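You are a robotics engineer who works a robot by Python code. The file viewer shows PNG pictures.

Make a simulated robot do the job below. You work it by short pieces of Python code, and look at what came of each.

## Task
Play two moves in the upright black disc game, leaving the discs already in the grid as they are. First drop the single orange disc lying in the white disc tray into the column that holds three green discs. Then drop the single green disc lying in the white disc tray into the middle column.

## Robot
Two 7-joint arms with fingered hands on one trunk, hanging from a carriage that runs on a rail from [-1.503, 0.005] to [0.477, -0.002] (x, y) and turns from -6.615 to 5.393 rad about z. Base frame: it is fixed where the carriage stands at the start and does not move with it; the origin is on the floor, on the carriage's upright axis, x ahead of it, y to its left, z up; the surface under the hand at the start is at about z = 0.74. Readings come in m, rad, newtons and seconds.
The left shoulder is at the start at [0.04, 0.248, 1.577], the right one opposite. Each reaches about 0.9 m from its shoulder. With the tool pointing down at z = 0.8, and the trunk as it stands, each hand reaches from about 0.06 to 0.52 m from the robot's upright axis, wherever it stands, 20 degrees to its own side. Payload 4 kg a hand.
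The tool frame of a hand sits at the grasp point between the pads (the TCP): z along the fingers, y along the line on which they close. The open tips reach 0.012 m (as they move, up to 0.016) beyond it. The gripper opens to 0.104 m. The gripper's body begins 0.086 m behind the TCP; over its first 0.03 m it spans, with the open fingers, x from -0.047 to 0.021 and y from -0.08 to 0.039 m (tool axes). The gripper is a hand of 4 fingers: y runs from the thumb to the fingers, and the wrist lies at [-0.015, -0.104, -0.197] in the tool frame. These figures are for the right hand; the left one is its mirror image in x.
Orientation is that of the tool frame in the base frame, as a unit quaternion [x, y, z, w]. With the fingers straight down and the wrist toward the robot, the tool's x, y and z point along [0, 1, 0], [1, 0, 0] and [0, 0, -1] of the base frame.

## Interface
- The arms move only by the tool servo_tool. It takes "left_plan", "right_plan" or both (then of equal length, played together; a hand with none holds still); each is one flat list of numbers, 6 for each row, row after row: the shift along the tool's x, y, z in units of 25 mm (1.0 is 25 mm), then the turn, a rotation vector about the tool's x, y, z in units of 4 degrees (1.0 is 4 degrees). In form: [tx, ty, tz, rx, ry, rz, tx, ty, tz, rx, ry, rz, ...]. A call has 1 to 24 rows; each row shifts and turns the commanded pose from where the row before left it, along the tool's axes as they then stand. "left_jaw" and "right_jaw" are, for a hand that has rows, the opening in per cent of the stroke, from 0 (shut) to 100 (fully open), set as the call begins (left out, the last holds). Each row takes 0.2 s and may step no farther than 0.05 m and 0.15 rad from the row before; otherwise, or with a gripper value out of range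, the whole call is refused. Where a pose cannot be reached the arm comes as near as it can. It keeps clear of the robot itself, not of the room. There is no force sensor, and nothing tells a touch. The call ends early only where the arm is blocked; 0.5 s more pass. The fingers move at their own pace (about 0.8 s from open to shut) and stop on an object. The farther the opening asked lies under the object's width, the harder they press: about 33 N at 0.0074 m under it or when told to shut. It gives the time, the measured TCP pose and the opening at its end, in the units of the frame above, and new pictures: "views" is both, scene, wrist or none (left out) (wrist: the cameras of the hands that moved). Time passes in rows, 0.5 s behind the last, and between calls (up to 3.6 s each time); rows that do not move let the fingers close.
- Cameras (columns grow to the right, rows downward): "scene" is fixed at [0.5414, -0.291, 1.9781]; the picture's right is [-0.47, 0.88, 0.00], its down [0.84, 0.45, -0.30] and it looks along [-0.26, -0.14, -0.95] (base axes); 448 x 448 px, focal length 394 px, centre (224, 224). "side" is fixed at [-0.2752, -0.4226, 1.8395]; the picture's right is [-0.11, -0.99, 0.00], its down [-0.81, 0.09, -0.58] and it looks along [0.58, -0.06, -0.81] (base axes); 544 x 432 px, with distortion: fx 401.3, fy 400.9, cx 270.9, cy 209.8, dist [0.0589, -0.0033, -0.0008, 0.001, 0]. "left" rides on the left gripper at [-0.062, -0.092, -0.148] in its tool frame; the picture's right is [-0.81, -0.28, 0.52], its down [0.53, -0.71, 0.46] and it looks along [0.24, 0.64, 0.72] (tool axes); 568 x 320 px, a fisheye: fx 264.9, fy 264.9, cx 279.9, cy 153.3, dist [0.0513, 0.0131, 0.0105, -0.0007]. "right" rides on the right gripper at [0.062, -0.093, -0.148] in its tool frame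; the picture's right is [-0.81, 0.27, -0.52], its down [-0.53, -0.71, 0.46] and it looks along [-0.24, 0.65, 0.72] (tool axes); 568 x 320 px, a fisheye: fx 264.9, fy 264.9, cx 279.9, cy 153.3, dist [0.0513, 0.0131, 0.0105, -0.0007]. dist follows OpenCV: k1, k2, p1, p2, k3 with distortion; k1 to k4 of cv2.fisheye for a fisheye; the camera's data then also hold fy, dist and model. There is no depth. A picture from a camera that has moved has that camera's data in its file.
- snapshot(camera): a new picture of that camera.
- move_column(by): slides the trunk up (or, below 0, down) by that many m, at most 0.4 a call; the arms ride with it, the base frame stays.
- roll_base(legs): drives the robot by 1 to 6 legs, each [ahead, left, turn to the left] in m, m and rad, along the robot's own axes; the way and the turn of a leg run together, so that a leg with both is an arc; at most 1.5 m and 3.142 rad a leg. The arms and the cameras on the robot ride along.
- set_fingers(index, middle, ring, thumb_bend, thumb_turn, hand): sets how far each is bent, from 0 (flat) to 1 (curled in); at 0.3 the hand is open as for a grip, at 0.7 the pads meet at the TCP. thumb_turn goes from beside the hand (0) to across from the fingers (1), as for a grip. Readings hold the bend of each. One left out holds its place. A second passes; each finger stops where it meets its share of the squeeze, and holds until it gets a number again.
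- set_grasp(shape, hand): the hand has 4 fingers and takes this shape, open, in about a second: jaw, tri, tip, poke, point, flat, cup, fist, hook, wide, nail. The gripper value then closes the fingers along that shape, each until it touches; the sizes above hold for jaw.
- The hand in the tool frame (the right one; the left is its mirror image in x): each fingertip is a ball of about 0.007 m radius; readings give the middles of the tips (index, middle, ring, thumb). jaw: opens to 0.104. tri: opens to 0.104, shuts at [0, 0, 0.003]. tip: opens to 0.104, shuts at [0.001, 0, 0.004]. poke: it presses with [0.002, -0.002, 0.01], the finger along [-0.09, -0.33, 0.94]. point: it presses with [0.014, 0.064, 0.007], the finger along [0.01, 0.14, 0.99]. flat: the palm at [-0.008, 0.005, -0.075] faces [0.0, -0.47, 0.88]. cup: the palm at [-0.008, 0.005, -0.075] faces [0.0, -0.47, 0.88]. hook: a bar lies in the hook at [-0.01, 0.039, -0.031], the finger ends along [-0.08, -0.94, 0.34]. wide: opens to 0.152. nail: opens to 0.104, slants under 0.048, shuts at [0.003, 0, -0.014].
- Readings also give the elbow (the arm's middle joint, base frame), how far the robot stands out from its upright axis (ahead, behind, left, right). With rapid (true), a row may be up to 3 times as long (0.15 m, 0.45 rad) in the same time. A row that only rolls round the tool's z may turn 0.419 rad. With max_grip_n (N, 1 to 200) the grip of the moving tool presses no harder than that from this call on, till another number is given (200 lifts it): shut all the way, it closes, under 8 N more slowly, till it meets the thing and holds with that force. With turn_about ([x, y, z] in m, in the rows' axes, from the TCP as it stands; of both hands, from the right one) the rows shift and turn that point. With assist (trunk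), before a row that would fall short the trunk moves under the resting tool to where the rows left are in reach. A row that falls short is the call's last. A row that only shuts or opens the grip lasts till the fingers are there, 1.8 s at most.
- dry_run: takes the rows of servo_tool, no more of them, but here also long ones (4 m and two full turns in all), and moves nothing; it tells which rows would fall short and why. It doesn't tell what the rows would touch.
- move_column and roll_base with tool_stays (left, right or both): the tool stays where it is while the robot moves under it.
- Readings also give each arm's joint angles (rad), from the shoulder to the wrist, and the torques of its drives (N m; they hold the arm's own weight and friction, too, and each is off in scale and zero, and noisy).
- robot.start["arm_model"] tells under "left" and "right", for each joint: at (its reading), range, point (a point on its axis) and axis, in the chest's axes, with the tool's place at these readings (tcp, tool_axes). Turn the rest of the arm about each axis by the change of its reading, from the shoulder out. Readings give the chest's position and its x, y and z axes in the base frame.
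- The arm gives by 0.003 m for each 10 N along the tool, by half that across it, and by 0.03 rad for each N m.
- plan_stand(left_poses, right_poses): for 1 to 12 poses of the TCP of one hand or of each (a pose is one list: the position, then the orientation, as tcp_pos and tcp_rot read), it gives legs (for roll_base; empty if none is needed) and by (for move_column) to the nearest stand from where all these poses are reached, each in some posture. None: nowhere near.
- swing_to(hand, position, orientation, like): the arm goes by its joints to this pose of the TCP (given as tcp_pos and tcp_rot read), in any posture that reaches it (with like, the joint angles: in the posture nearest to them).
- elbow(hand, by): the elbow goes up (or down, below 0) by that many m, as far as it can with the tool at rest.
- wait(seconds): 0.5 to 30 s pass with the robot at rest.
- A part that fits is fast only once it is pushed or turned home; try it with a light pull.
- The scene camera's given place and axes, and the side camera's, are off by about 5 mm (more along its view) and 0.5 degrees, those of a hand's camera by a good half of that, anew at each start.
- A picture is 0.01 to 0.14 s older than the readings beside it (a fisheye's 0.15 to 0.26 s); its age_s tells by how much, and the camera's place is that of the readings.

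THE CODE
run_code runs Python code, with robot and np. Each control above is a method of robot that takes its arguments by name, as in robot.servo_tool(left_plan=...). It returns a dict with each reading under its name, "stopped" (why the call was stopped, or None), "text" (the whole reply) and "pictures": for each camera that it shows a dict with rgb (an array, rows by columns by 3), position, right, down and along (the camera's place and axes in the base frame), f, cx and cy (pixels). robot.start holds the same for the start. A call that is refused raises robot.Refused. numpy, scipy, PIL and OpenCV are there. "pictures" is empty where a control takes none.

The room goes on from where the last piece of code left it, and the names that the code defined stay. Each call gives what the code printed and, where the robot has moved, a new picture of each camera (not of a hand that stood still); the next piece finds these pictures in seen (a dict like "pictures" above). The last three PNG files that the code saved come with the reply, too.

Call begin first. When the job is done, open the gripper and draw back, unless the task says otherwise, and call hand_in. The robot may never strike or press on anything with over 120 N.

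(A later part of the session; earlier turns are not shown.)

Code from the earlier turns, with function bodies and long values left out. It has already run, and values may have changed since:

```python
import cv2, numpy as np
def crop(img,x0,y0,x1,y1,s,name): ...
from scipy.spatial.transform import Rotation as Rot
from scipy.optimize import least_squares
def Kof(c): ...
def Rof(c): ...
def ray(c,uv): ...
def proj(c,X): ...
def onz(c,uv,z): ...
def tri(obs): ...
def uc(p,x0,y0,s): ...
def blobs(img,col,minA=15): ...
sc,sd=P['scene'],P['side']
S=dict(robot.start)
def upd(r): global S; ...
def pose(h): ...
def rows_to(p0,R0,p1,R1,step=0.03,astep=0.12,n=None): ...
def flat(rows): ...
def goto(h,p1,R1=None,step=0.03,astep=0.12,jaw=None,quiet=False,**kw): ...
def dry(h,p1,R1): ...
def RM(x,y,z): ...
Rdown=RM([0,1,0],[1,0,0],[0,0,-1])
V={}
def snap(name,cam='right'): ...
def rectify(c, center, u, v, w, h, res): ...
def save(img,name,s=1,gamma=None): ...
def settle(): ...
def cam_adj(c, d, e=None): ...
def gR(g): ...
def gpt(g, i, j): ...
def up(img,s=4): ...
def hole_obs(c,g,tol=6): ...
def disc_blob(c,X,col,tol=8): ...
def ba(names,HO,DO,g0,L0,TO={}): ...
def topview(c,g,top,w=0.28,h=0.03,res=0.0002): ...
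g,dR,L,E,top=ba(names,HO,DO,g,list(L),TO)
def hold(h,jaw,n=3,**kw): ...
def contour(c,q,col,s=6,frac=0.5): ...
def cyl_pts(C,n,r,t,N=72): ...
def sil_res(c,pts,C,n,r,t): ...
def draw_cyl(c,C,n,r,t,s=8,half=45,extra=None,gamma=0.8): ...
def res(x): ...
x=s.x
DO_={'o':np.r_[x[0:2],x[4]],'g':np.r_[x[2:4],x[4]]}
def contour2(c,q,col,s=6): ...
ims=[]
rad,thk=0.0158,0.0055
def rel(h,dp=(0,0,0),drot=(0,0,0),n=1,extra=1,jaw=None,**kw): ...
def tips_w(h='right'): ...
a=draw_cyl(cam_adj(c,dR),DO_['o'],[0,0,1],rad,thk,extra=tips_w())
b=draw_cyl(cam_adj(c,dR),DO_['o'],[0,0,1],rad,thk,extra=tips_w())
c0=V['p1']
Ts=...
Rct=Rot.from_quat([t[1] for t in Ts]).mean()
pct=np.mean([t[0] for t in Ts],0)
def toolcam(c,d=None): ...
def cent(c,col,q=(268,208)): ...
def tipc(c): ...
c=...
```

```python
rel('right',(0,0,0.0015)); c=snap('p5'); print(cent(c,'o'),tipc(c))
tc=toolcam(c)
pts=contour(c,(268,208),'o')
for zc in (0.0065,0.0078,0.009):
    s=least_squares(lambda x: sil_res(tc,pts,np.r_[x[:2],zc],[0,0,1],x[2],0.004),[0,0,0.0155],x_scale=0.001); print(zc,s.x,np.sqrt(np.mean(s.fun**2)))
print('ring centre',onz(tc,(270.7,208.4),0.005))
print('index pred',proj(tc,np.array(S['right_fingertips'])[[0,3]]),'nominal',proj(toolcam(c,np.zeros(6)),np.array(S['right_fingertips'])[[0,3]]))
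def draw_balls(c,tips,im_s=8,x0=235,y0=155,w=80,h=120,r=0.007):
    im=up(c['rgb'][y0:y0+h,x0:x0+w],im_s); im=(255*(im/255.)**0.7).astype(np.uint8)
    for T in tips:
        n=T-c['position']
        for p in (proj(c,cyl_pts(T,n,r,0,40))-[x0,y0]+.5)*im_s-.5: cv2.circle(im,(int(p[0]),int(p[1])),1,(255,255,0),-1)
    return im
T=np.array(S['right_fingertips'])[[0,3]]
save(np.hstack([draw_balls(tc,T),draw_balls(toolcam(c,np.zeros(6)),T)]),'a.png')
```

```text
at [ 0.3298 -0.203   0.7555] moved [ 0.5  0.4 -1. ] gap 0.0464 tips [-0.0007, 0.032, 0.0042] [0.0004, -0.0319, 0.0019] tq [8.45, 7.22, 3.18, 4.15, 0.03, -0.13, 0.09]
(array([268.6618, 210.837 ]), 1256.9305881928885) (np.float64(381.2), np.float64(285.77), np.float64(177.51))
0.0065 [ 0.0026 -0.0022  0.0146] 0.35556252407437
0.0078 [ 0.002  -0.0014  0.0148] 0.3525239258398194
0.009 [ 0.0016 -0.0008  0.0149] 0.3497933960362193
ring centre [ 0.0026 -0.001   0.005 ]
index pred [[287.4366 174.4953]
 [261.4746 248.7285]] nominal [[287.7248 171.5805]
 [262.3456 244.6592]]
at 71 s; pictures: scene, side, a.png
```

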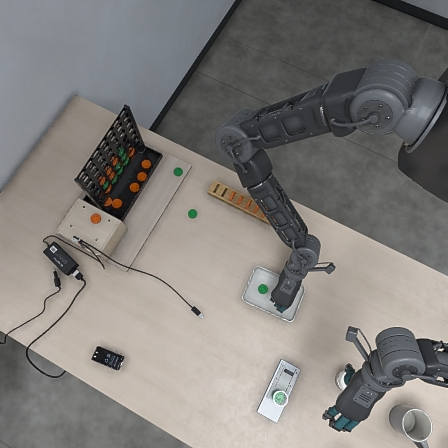

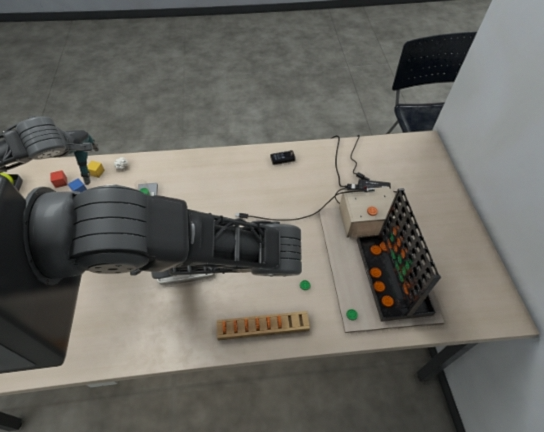

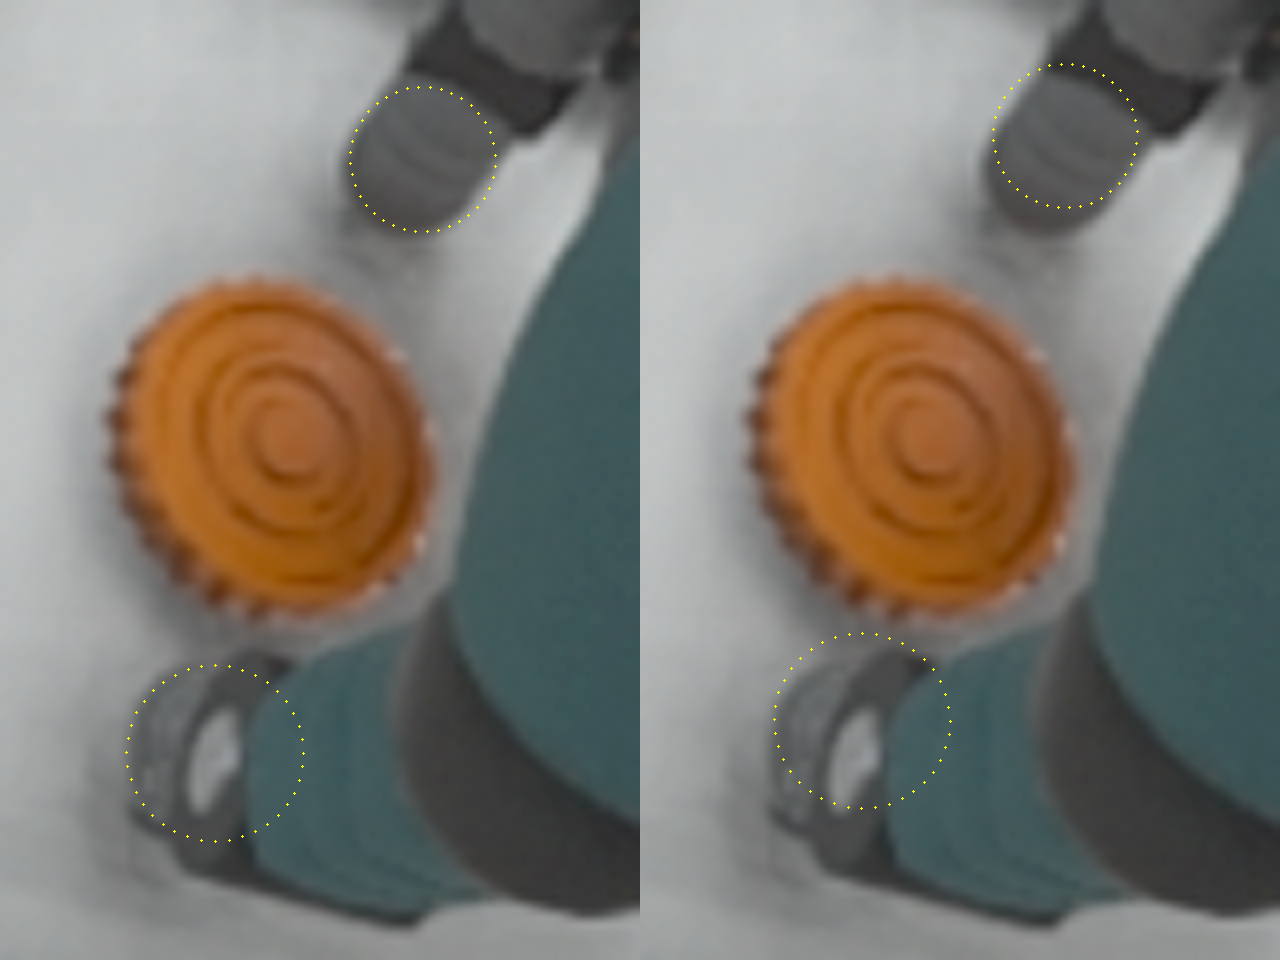

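```python
def disc_xy(c,col,zc=0.0078,q=(268,208)):
    tc=toolcam(c); pts=contour(c,q,col)
    s=least_squares(lambda x: sil_res(tc,pts,np.r_[x[:2],zc],[0,0,1],x[2],0.004),[0,0,0.0155],x_scale=0.001); return s.x
rel('right',(0,0,0.003))
rel('right',(-0.0008,0.0018,0))
rel('right',(0,0,-0.003),n=2); c=snap('p6'); print(cent(c,'o'),disc_xy(c,'o'))
save(draw_balls(toolcam(c),np.array(S['right_fingertips'])[[0,3]]),'a.png')
```

```text
at [ 0.3297 -0.2045  0.7583] moved [-0.1 -1.5  2.8] gap 0.049 tips [-0.0006, 0.0323, 0.004] [0.0004, -0.0319, 0.0019] tq [10.75, 7.23, 3.56, 5.41, -0.36, -0.01, 0.14]
at [ 0.3289 -0.2007  0.758 ] moved [-0.8  3.8 -0.3] gap 0.047 tips [0.0001, 0.0311, 0.0045] [0.0004, -0.0319, 0.0019] tq [9.57, 6.71, 3.63, 4.99, -0.62, -0.09, 0.13]
at [ 0.3297 -0.1999  0.7563] moved [ 0.8  0.8 -1.7] gap 0.0468 tips [0.0001, 0.0311, 0.0045] [0.0004, -0.0319, 0.0019] tq [8.08, 7.22, 3.16, 4.91, -0.27, -0.07, 0.15]
(array([270.9151, 210.0647]), 1229.3194499545498) [0.0006 0.     0.0147]
at 73 s; pictures: scene, side, a.png
```

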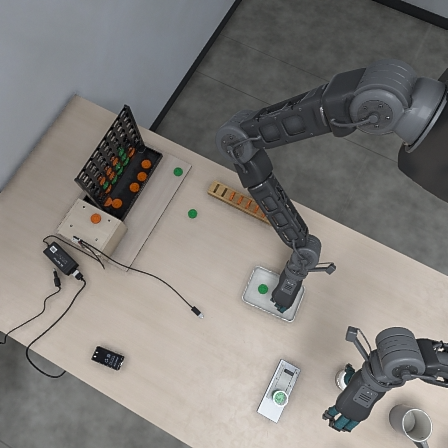

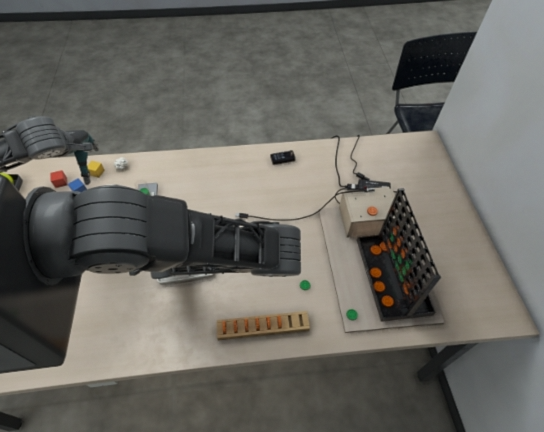

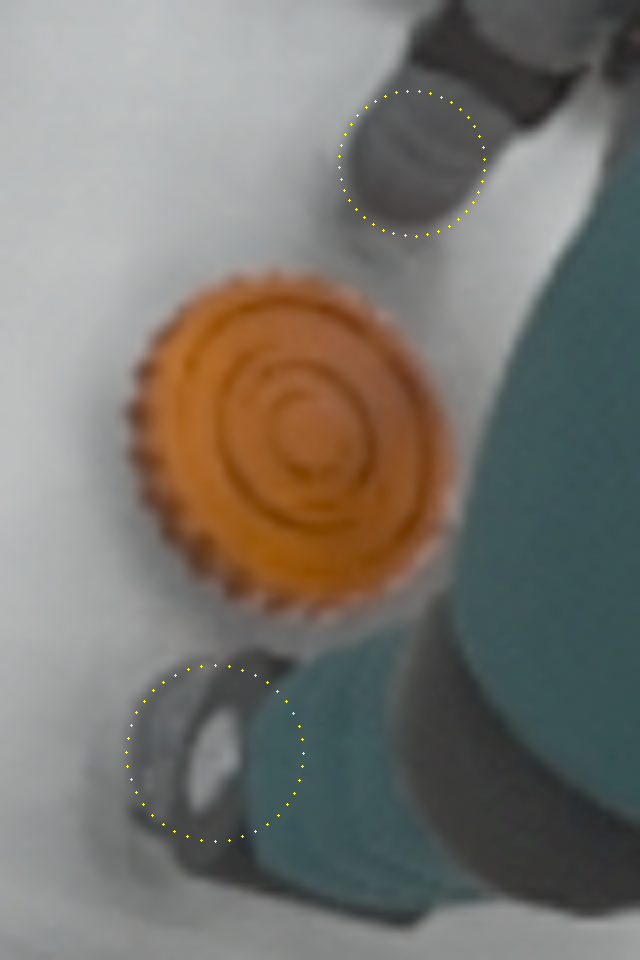

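```python
r=hold('right',0,n=8,max_grip_n=6); print(S['right_finger_gap'],S['right_fingertips'],S['right_bend'],S['right_joint torques'],pose('right')[0])
settle(); c=snap('p7'); print(cent(c,'o'),S['right_finger_gap'])
save(draw_balls(toolcam(c),np.array(S['right_fingertips'])[[0,3]]),'a.png')
```

```text
0.0265 [[0.0003, 0.0197, 0.0035], [-0.0074, -0.0033, -0.0531], [-0.0257, -0.0075, -0.0608], [0.0, -0.0216, 0.0026]] [0.59, 0.97, 0.99, 0.59, 1.0] [7.8, 7.19, 2.54, 4.27, 0.13, 0.06, 0.09] [ 0.3294 -0.2009  0.7569]
(array([269.7057, 208.0062]), 1061.999874114641) 0.0265
at 76 s; pictures: scene, right, side, a.png
```

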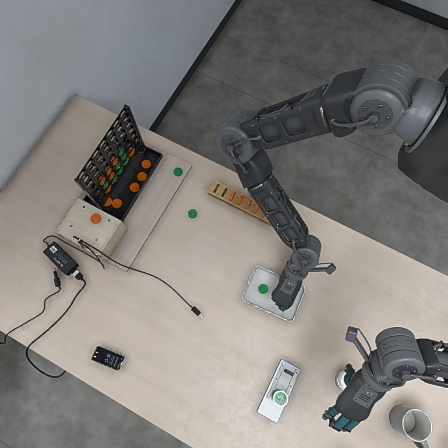

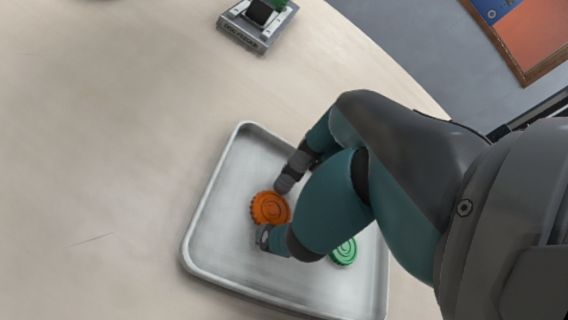

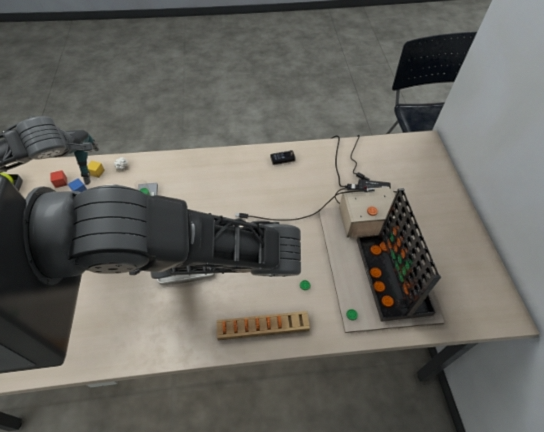

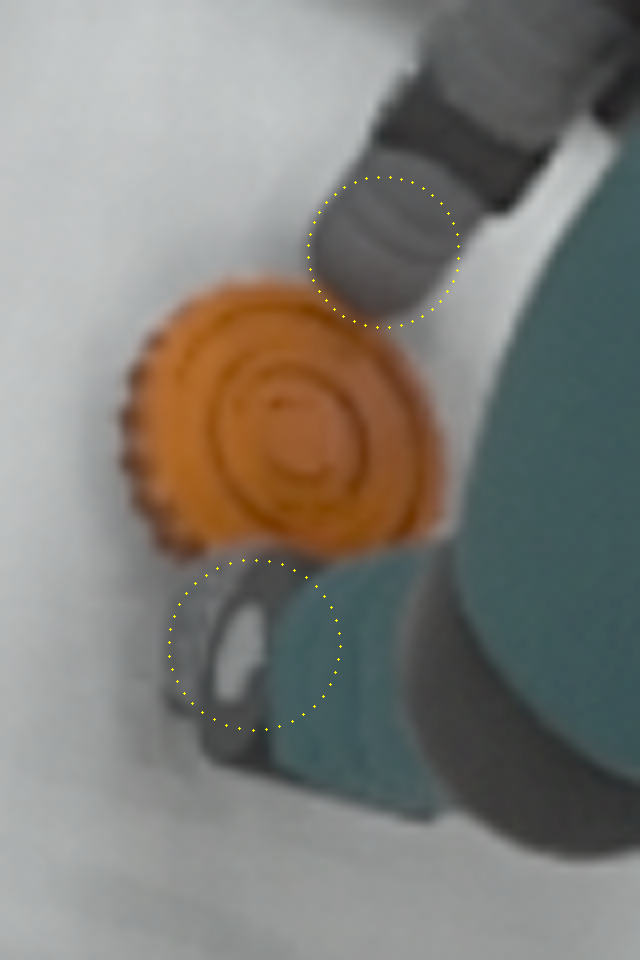

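```python
rel('right',(0,0,0.010),n=4); settle(); c=snap('p8'); print(cent(c,'o'),S['right_finger_gap'])
save(np.hstack([draw_balls(toolcam(V['p7']),[]),draw_balls(toolcam(c),np.array(S['right_fingertips'])[[0,3]])]),'a.png')
```

```text
at [ 0.3285 -0.2009  0.7642] moved [-0.9 -0.1  7.3] gap 0.0205 tips [0.0013, 0.0119, 0.0035] [0.0018, -0.0168, 0.0014] tq [10.41, 7.4, 3.97, 5.37, -0.37, -0.04, 0.09]
(array([263.9214, 208.9485]), 744.7777133523487) 0.0204
at 77 s; pictures: scene, right, side, a.png
```

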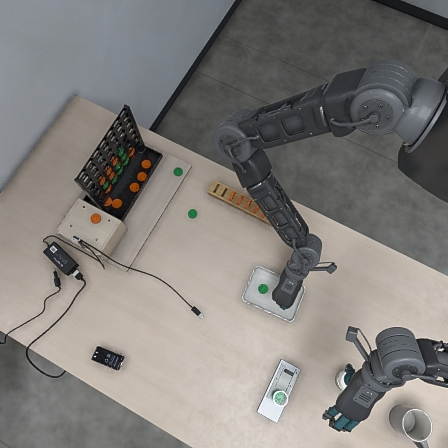

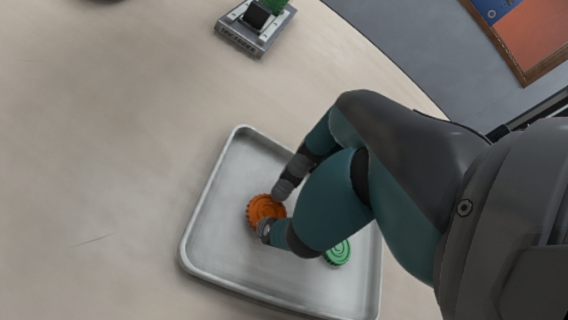

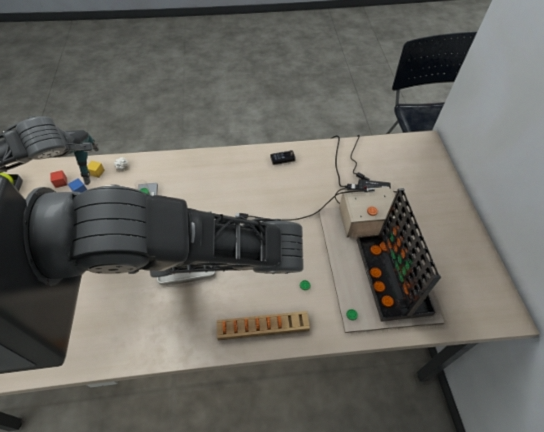

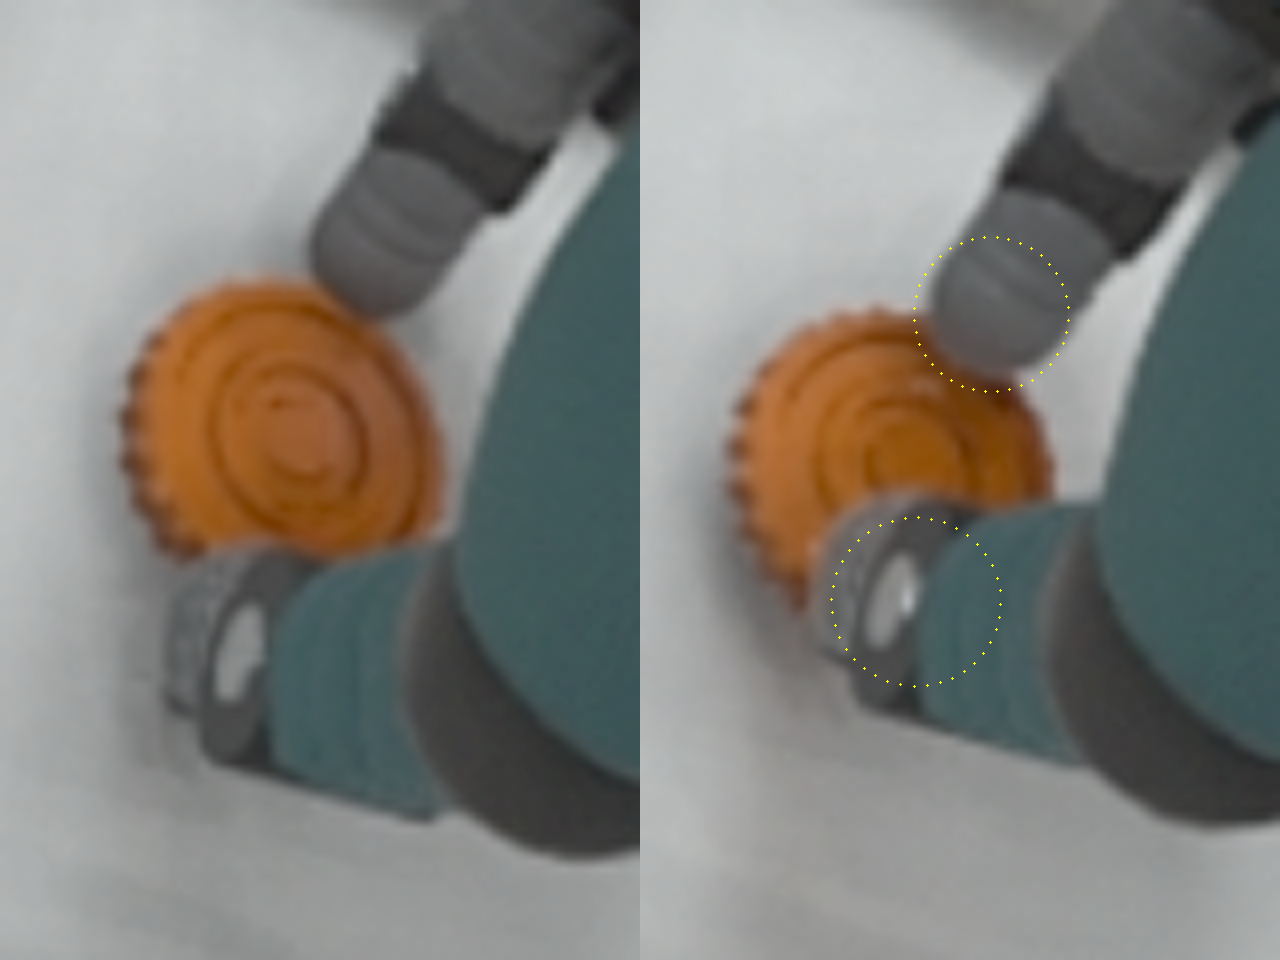

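```python
hold('right',46)
rel('right',(0,0,0.035),n=4)
upd(robot.set_grasp(shape='nail',hand='right')); hold('right',41); settle()
print(S['right_finger_gap'],S['right_fingertips'])
c=snap('n0'); save(draw_balls(toolcam(c),np.array(S['right_fingertips'])[[0,3]],x0=240,y0=140,w=110,h=130,im_s=7),'a.png')
cl=snap('l0','left'); pl,Rl=pose('left')
pcl=Rl.inv().apply(cl['position']-pl); Rcl=Rl.inv()*Rot.from_matrix(Rof(cl)); print(pcl,Rcl.as_matrix())
# left hand pointing to -y, thumb/fingers vertical variants
def left_view_pose(target,campos,px,up_hint):
    tcam=dict(cl); tcam['position']=pcl; M=Rcl.as_matrix(); tcam['right'],tcam['down'],tcam['along']=M[:,0],M[:,1],M[:,2]
    d=ray(tcam,px); w=np.array(target)-np.array(campos); w/=np.linalg.norm(w)
    R,_=Rot.align_vectors([w,up_hint[1]],[d,up_hint[0]],weights=[np.inf,1])
    return np.array(campos)-R.apply(pcl),R
for cp in ([0.33,-0.02,0.90],[0.33,-0.02,0.95]):
    for hint in ([[0,1,0],[1,0,0]],[[0,1,0],[0,0,1]],[[1,0,0],[0,0,1]],[[0,1,0],[0,0,-1]]):
        p,R=left_view_pose([0.33,-0.2,cp[2]],cp,(450,160),hint); print(cp,hint,p,'wrist',p+R.apply([0.015,-0.104,-0.197])); 
        rr=robot.dry_run(left_plan=flat(rows_to(pl,Rl,p,R,n=12))); print('   ',rr['text'].split('\n')[0])
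```

```text
at [ 0.3293 -0.2011  0.8007] moved [ 0.4 -0.5 36.4] gap 0.0478 tips [0.0006, 0.0311, 0.0044] [-0.0001, -0.0321, 0.0036] tq [10.37, 7.32, 4.15, 5.33, -0.44, -0.03, 0.12]
0.0427 [[0.0005, 0.0277, -0.0149], [-0.0088, -0.0045, -0.0472], [-0.0251, -0.0073, -0.0545], [0.0012, -0.0297, -0.0147]]
[-0.0633 -0.0923 -0.1494] [[-0.8103  0.533   0.2435]
 [-0.2755 -0.7133  0.6445]
 [ 0.5171  0.4552  0.7248]]
[0.33, -0.02, 0.9] [[0, 1, 0], [1, 0, 0]] [ 0.3737 -0.1694  0.7969] wrist [0.3423 0.0478 0.8384]
    every row is in reach
[0.33, -0.02, 0.9] [[0, 1, 0], [0, 0, 1]] [ 0.4331 -0.1694  0.9437] wrist [0.3916 0.0478 0.9123]
    every row is in reach
[0.33, -0.02, 0.9] [[1, 0, 0], [0, 0, 1]] [ 0.2969 -0.1694  1.007 ] wrist [0.324  0.0478 0.9625]
    left hand would fall short: row 12 (row 12: the arm would meet the other arm; short by 0.019 m and 0.209 rad; the last pose is in reach with the trunk moved by -0.05 m; with assist the robot looks for a place from which the rows are in reach)
[0.33, -0.02, 0.9] [[0, 1, 0], [0, 0, -1]] [ 0.2269 -0.1694  0.8563] wrist [0.2684 0.0478 0.8877]
    every row is in reach
[0.33, -0.02, 0.95] [[0, 1, 0], [1, 0, 0]] [ 0.3737 -0.1694  0.8469] wrist [0.3423 0.0478 0.8884]
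    every row is in reach
[0.33, -0.02, 0.95] [[0, 1, 0], [0, 0, 1]] [ 0.4331 -0.1694  0.9937] wrist [0.3916 0.0478 0.9623]
    every row is in reach
[0.33, -0.02, 0.95] [[1, 0, 0], [0, 0, 1]] [ 0.2969 -0.1694  1.057 ] wrist [0.324  0.0478 1.0125]
    every row is in reach
[0.33, -0.02, 0.95] [[0, 1, 0], [0, 0, -1]] [ 0.2269 -0.1694  0.9063] wrist [0.2684 0.0478 0.9377]
    every row is in reach
at 83 s; pictures: scene, right, side, a.png
```

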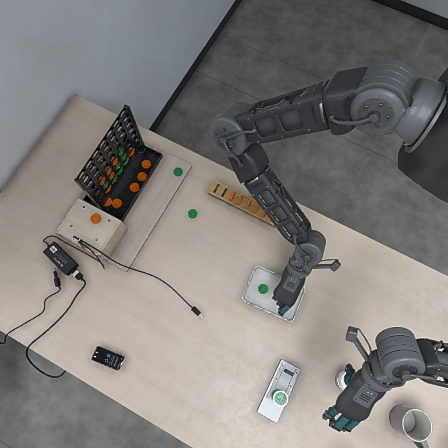

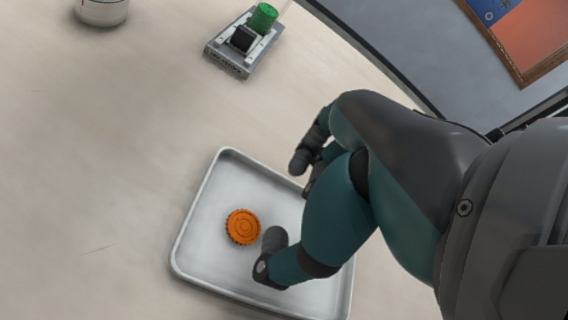

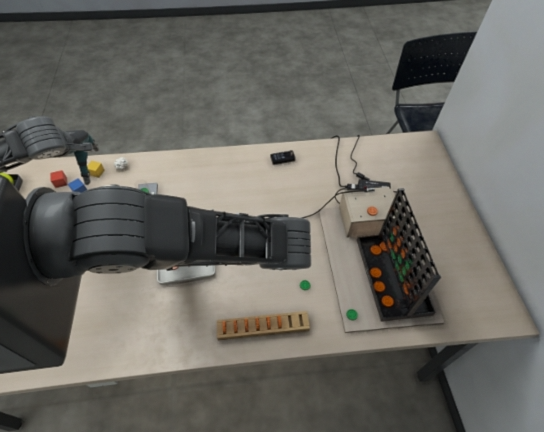

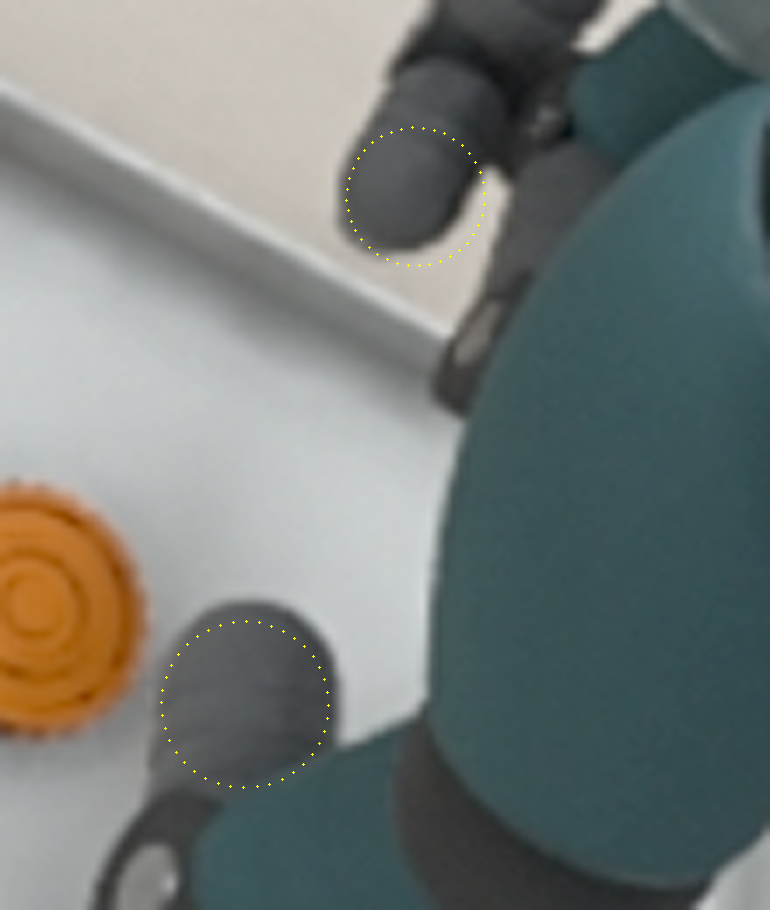

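```python
print('feeder',tri([(sc,(279.4,396.4)),(sd,(144.2,193.1))]))
goto('right',[0.33,-0.24,1.0],Rdown)
pL,RL=left_view_pose([0.35,-0.24,1.013],[0.35,-0.04,1.013],(450,160),[[0,1,0],[0,0,1]])
print(pL)
goto('left',pose('left')[0]+[0,0,0.05])
r=dry('left',pL,RL)
if 'every row' in r['text']:
    goto('left',pL,RL); settle(); cl=snap('l1','left')
    p,R=pose('right')
    save(cl['rgb'],'a.png',2.5,0.8)
    save(rectify(cl,p+[0,0,0.02],[-1,0,0],[0,0,-1],0.16,0.1,0.00015),'b.png',1,0.7)
```

```text
feeder (array([ 0.5845, -0.0945,  0.7954]), array([0.3067, 0.2451]))
right at [ 0.3298 -0.2372  0.9858] err [-0.0002  0.0028 -0.0142] rot err deg [-0.16  0.16 -0.16] gap 0.0427
[ 0.4531 -0.1894  1.0567]
left at [ 0.5062 -0.0258  1.0731] err [ 0.0012 -0.0014  0.0015] rot err deg [0. 0. 0.] gap 0.1036
every row is in reach
left fingertips at the last pose, as now bent (base frame): [[0.448, -0.214, 1.109], [0.464, -0.21, 1.111], [0.48, -0.202, 1.115], [0.453, -0.171, 1.0]]
left at [ 0.4524 -0.1891  1.0556] err [-0.0007  0.0003 -0.0011] rot err deg [ 0.02  0.06 -0.2 ] gap 0.1037
at 89 s; pictures: scene, right, left, side, a.png, b.png
```

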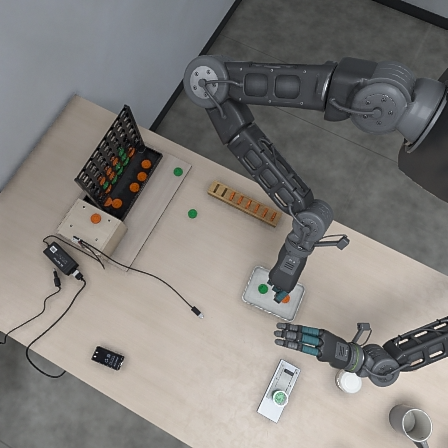

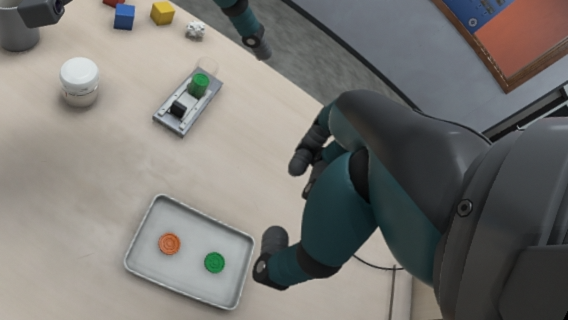

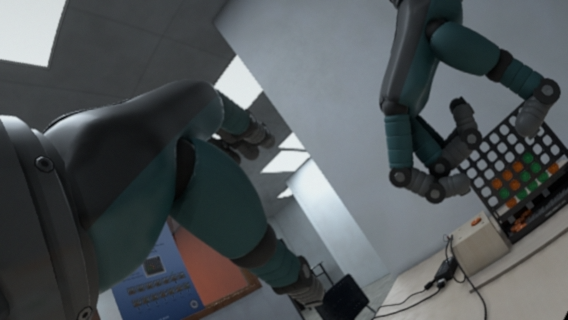

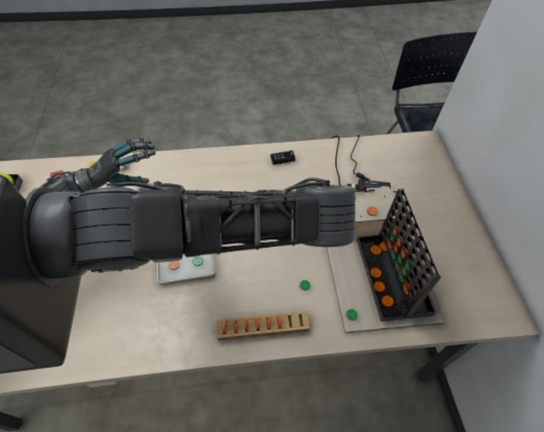

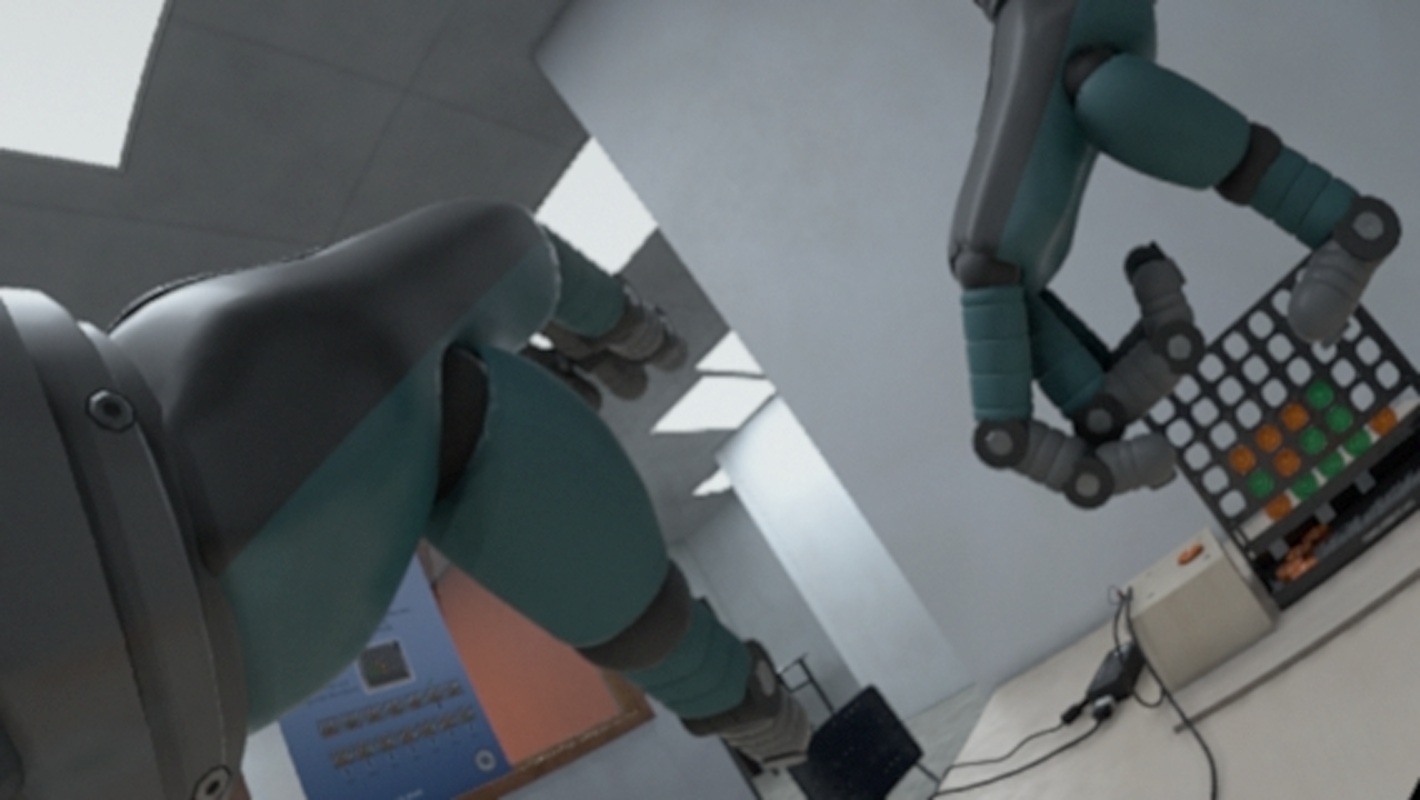

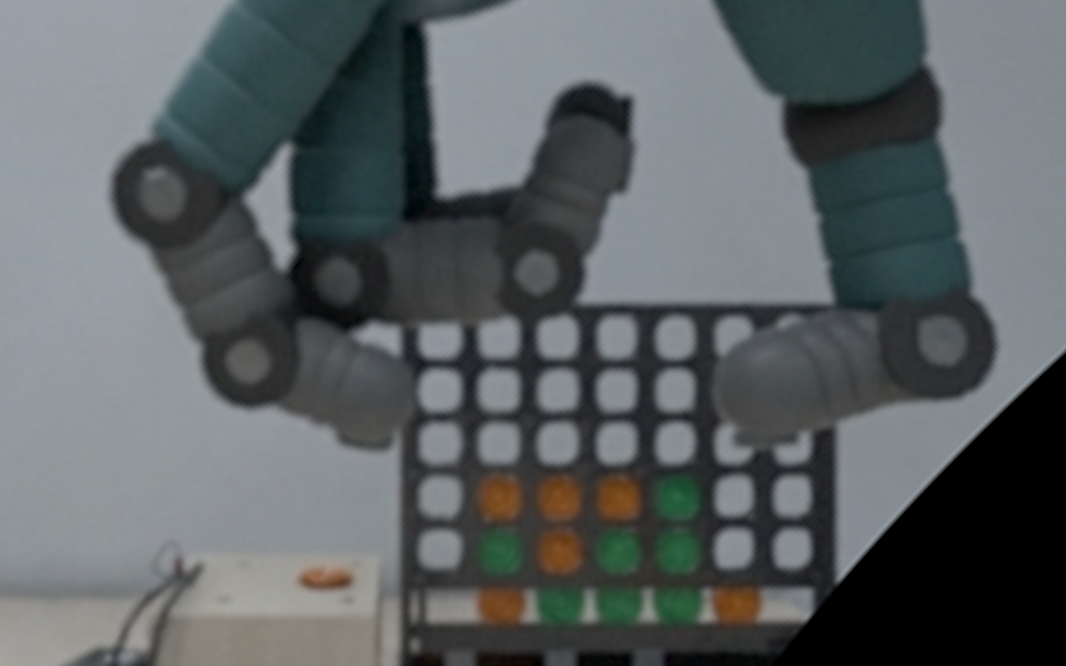

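```python
goto('right',[0.3295,-0.2005,0.80],Rdown)
goto('right',[0.3295,-0.2005,0.7440],Rdown,step=0.01); settle(); c=snap('n1')
print(S['right_joint torques'],S['right_fingertips'])
zc=pose('right')[0][2]-0.7487
q=proj(toolcam(c),[0,0,zc])[0]; print(q,zc)
print(disc_xy(c,'o',zc,q))
tc=toolcam(c)
save(np.hstack([draw_balls(tc,np.array(S['right_fingertips'])[[0,3]],x0=240,y0=140,w=90,h=120,im_s=6),draw_cyl(tc,np.array([0,0,zc]),[0,0,1],0.0153,0.005,half=45)]),'a.png')
```

```text
right at [ 0.3297 -0.2005  0.8009] err [0.0002 0.     0.0009] rot err deg [ 0.16  0.16 -0.16] gap 0.0427
right at [ 0.3296 -0.1999  0.7438] err [ 0.0001  0.0006 -0.0002] rot err deg [ 0.   -0.16  0.4 ] gap 0.0427
[9.77, 7.34, 3.19, 5.34, -0.43, -0.07, 0.11] [[0.0005, 0.0277, -0.0149], [-0.0088, -0.0045, -0.0472], [-0.0251, -0.0073, -0.0545], [0.0012, -0.0297, -0.0147]]
[281.6169 204.7026] -0.005099999999999993
[ 0.0018 -0.0037  0.014 ]
at 93 s; pictures: scene, right, side, a.png
```

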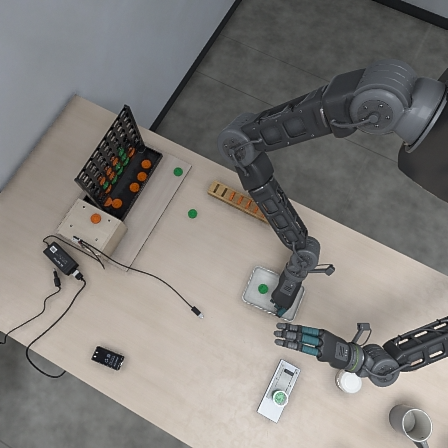

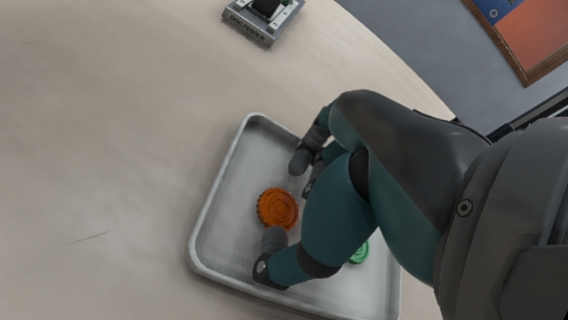

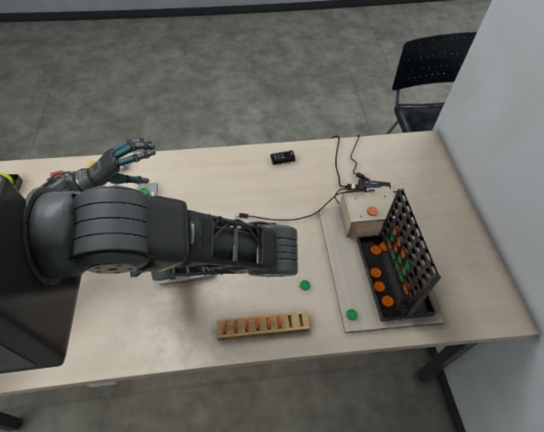

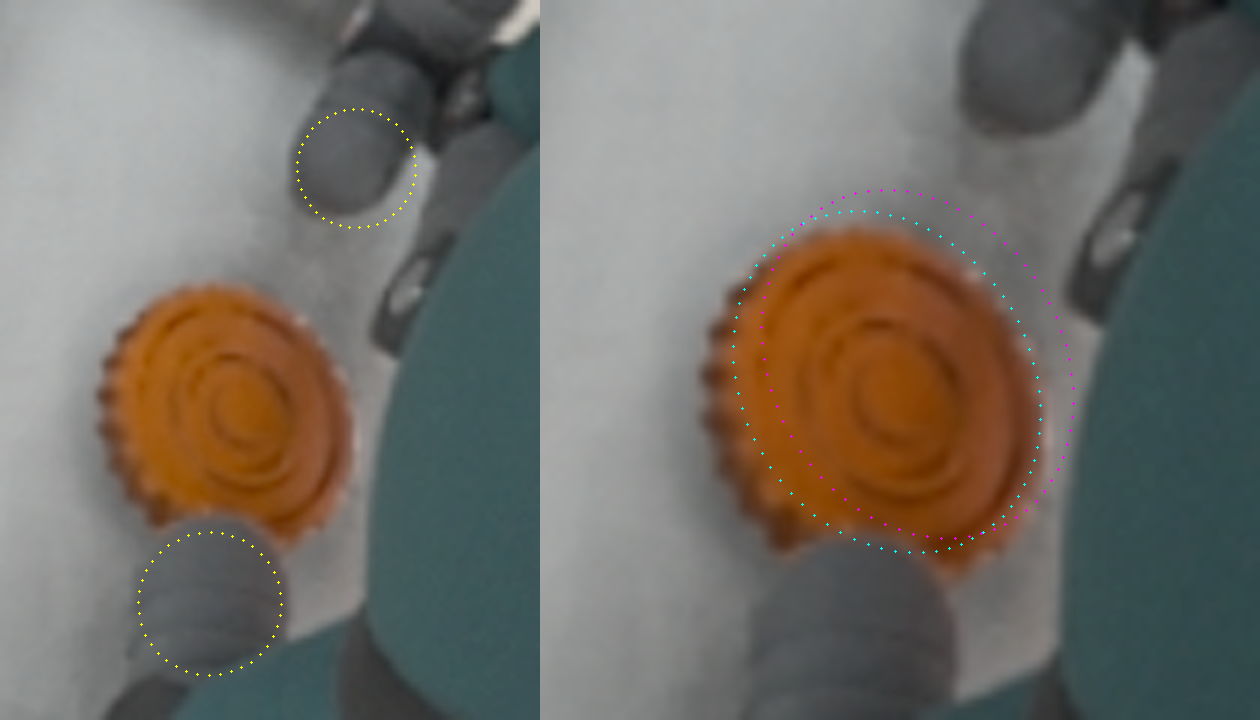

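```python
print(onz(tc,(280.9,207.3),zc-0.0025))
def disc_fit(c,col,zc,q,r0=0.0150,t=0.004,n=(0,0,1)):
    tc=toolcam(c); pts=contour(c,q,col)
    keep=np.ones(len(pts),bool); x=np.r_[onz(tc,q,zc)[:2],r0]
    for it,th in enumerate([3,2,1.2,0.8,0.7]):
        s=least_squares(lambda x: np.r_[sil_res(tc,pts[keep],np.r_[x[:2],zc],n,x[2],t),(x[2]-r0)/0.0002],x,x_scale=0.001); x=s.x
        keep=sil_res(tc,pts,np.r_[x[:2],zc],n,x[2],t)>-th
    return x,keep.mean()
print(disc_fit(c,'o',zc,q))
rel('right',(-0.0035,0,0))
for i in range(3):
    rel('right',(0,0,-0.002)); c=snap('n%d'%(i+2)); print(cent(c,'o',q),disc_fit(c,'o',-0.0095,q))
save(draw_balls(toolcam(c),np.array(S['right_fingertips'])[[0,3]],x0=240,y0=140,w=90,h=150,im_s=6),'a.png')
```

```text
[ 0.001  -0.0036 -0.0076]
(array([ 0.0015, -0.0046,  0.0145]), np.float64(0.7923497267759563))
at [ 0.3257 -0.2007  0.7438] moved [-3.7 -0.6  0.2] gap 0.0427 tips [0.0005, 0.0277, -0.0149] [0.0012, -0.0297, -0.0147] tq [9.49, 7.15, 3.19, 5.18, -0.36, -0.05, 0.15]
at [ 0.328  -0.2009  0.7419] moved [ 2.3 -0.2 -1.9] gap 0.0427 tips [0.0005, 0.0277, -0.0149] [0.0012, -0.0297, -0.0147] tq [8.74, 6.54, 3.19, 5.04, -0.48, 0.07, 0.16]
(array([277.4973, 205.4211]), 1303.5278277930338) (array([ 0.0042, -0.0045,  0.014 ]), np.float64(0.8296703296703297))
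at [ 0.3268 -0.1994  0.7396] moved [-1.2  1.5 -2.3] gap 0.0427 tips [0.0005, 0.0277, -0.0149] [0.0012, -0.0297, -0.0147] tq [8.93, 6.45, 3.08, 5.05, -0.48, 0.03, 0.21]
(array([278.4131, 206.0524]), 1319.263931697933) (array([ 0.0034, -0.0048,  0.0142]), np.float64(0.8216216216216217))
at [ 0.3273 -0.2006  0.7384] moved [ 0.5 -1.2 -1.2] gap 0.0427 tips [0.0005, 0.0277, -0.0149] [0.0012, -0.0297, -0.0147] tq [9.28, 6.23, 3.37, 4.97, -0.56, -0.08, 0.16]
(array([281.5916, 206.3995]), 1387.2361522242427) (array([ 0.0011, -0.0037,  0.0147]), np.float64(0.7593582887700535))
at 95 s; pictures: scene, right, side, a.png
```

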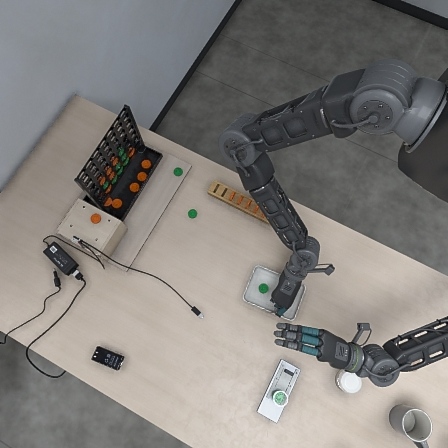

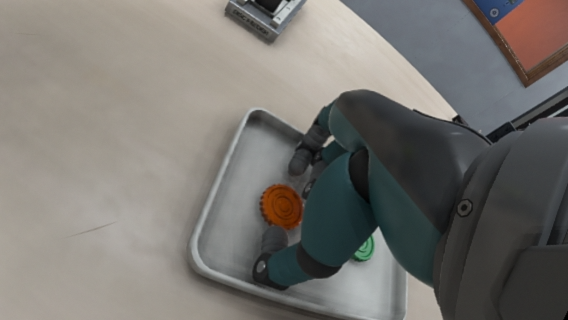

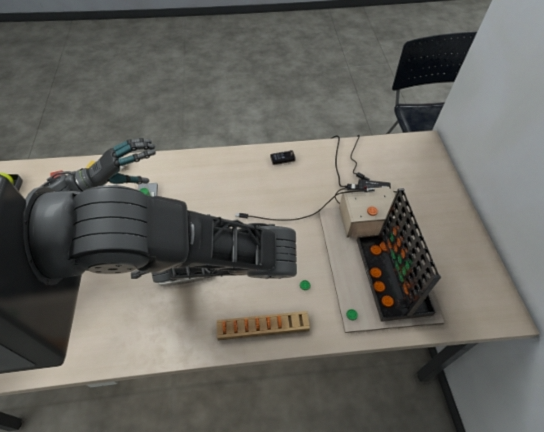

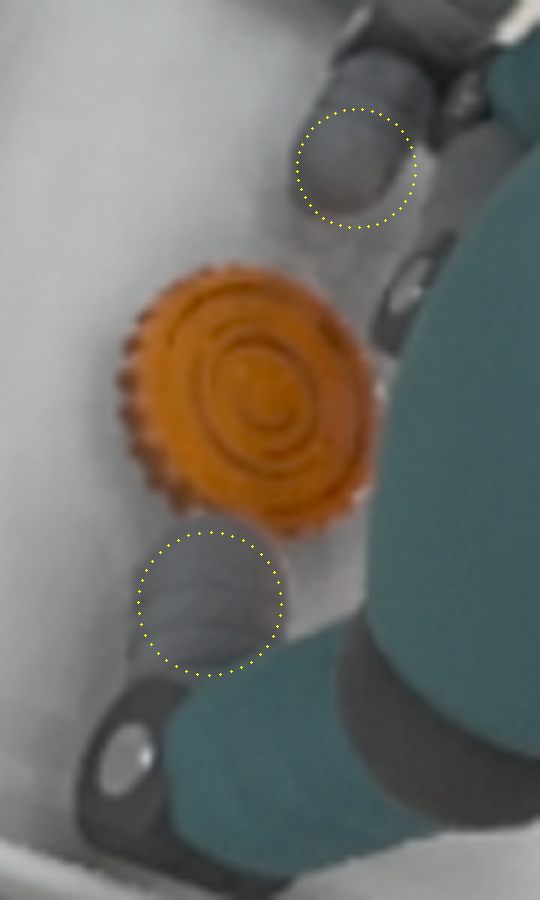

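```python
q=(283,204)
rel('right',(-0.002,0,0)); c=snap('tmp'); print(cent(c,'o',q),disc_fit(c,'o',-0.0095,q))
for i in range(2):
    rel('right',(0,0,-0.001)); c=snap('n%d'%(i+5)); print(cent(c,'o',q),disc_fit(c,'o',-0.0095,q))
save(draw_balls(toolcam(c),np.array(S['right_fingertips'])[[0,3]],x0=240,y0=140,w=90,h=150,im_s=6),'a.png')
```

```text
at [ 0.3263 -0.1991  0.7373] moved [-1.   1.5 -1.1] gap 0.0427 tips [0.0005, 0.0277, -0.0149] [0.0012, -0.0297, -0.0147] tq [8.78, 7.15, 3.42, 5.43, -0.51, -0.05, 0.15]
(array([281.6078, 206.3982]), 1384.2778888272587) (array([ 0.0011, -0.0037,  0.0147]), np.float64(0.7619047619047619))
at [ 0.3248 -0.2003  0.7385] moved [-1.5 -1.2  1.2] gap 0.0427 tips [0.0005, 0.0277, -0.0149] [0.0012, -0.0297, -0.0147] tq [8.66, 6.63, 3.41, 5.32, -0.34, 0.0, 0.15]
(array([281.7911, 205.8118]), 1385.1667060849722) (array([ 0.0012, -0.0032,  0.0147]), np.float64(0.8074866310160428))
at [ 0.3249 -0.2003  0.7384] moved [ 0.1  0.  -0.1] gap 0.0427 tips [0.0005, 0.0277, -0.0149] [0.0012, -0.0297, -0.0147] tq [8.84, 6.52, 2.91, 4.76, -0.26, -0.02, 0.1]
(array([281.9312, 205.6702]), 1399.680609809002) (array([ 0.0011, -0.003 ,  0.0148]), np.float64(0.798941798941799))
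at 97 s; pictures: scene, side, a.png
```

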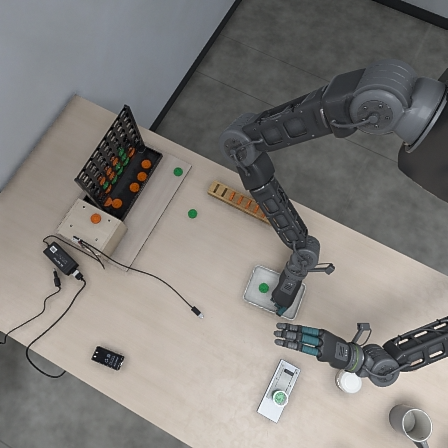

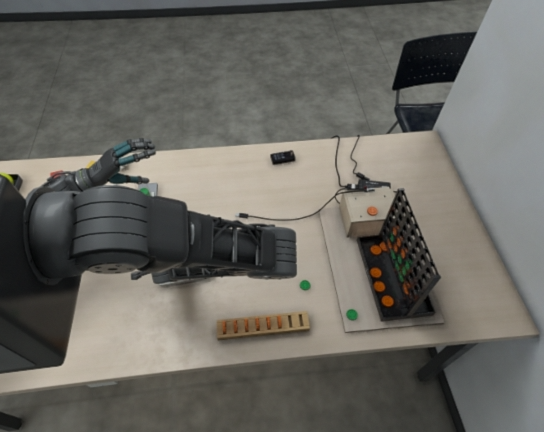

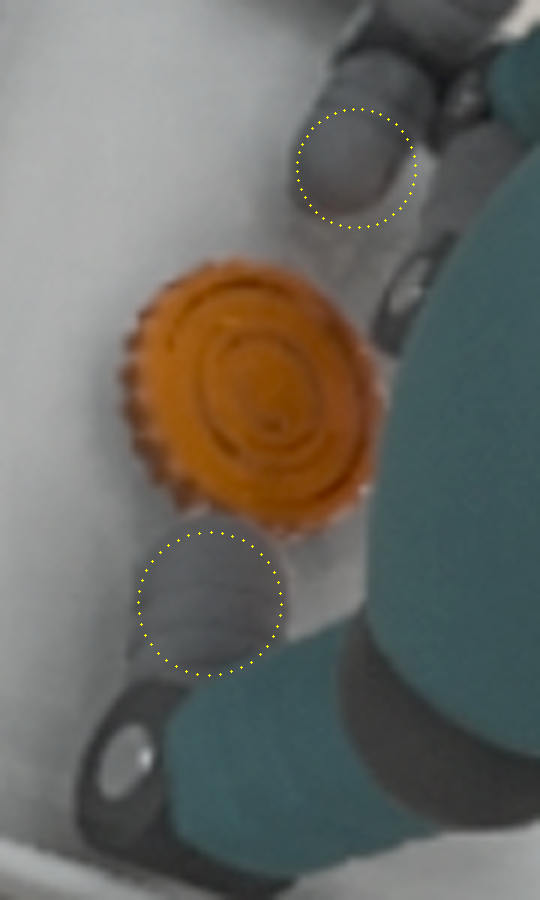

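```python
r=hold('right',0,n=8,max_grip_n=5); print(S['right_finger_gap'],S['right_fingertips'],S['right_bend'],S['right_joint torques'],pose('right')[0])
settle(); c=snap('n7'); print(cent(c,'o',q),S['right_finger_gap'])
save(draw_balls(toolcam(c),np.array(S['right_fingertips'])[[0,3]],x0=240,y0=140,w=90,h=150,im_s=6),'a.png')
```

```text
0.027 [[0.0029, 0.0207, -0.0139], [-0.0093, -0.0036, -0.0553], [-0.0248, -0.007, -0.062], [0.0017, -0.0223, -0.0151]] [0.71, 0.98, 1.0, 0.5, 1.0] [8.78, 7.19, 2.82, 4.4, -0.11, 0.0, 0.09] [ 0.3246 -0.2004  0.738 ]
(array([282.9684, 199.3641]), 1260.638828700874) 0.027
at 99 s; pictures: scene, right, side, a.png
```

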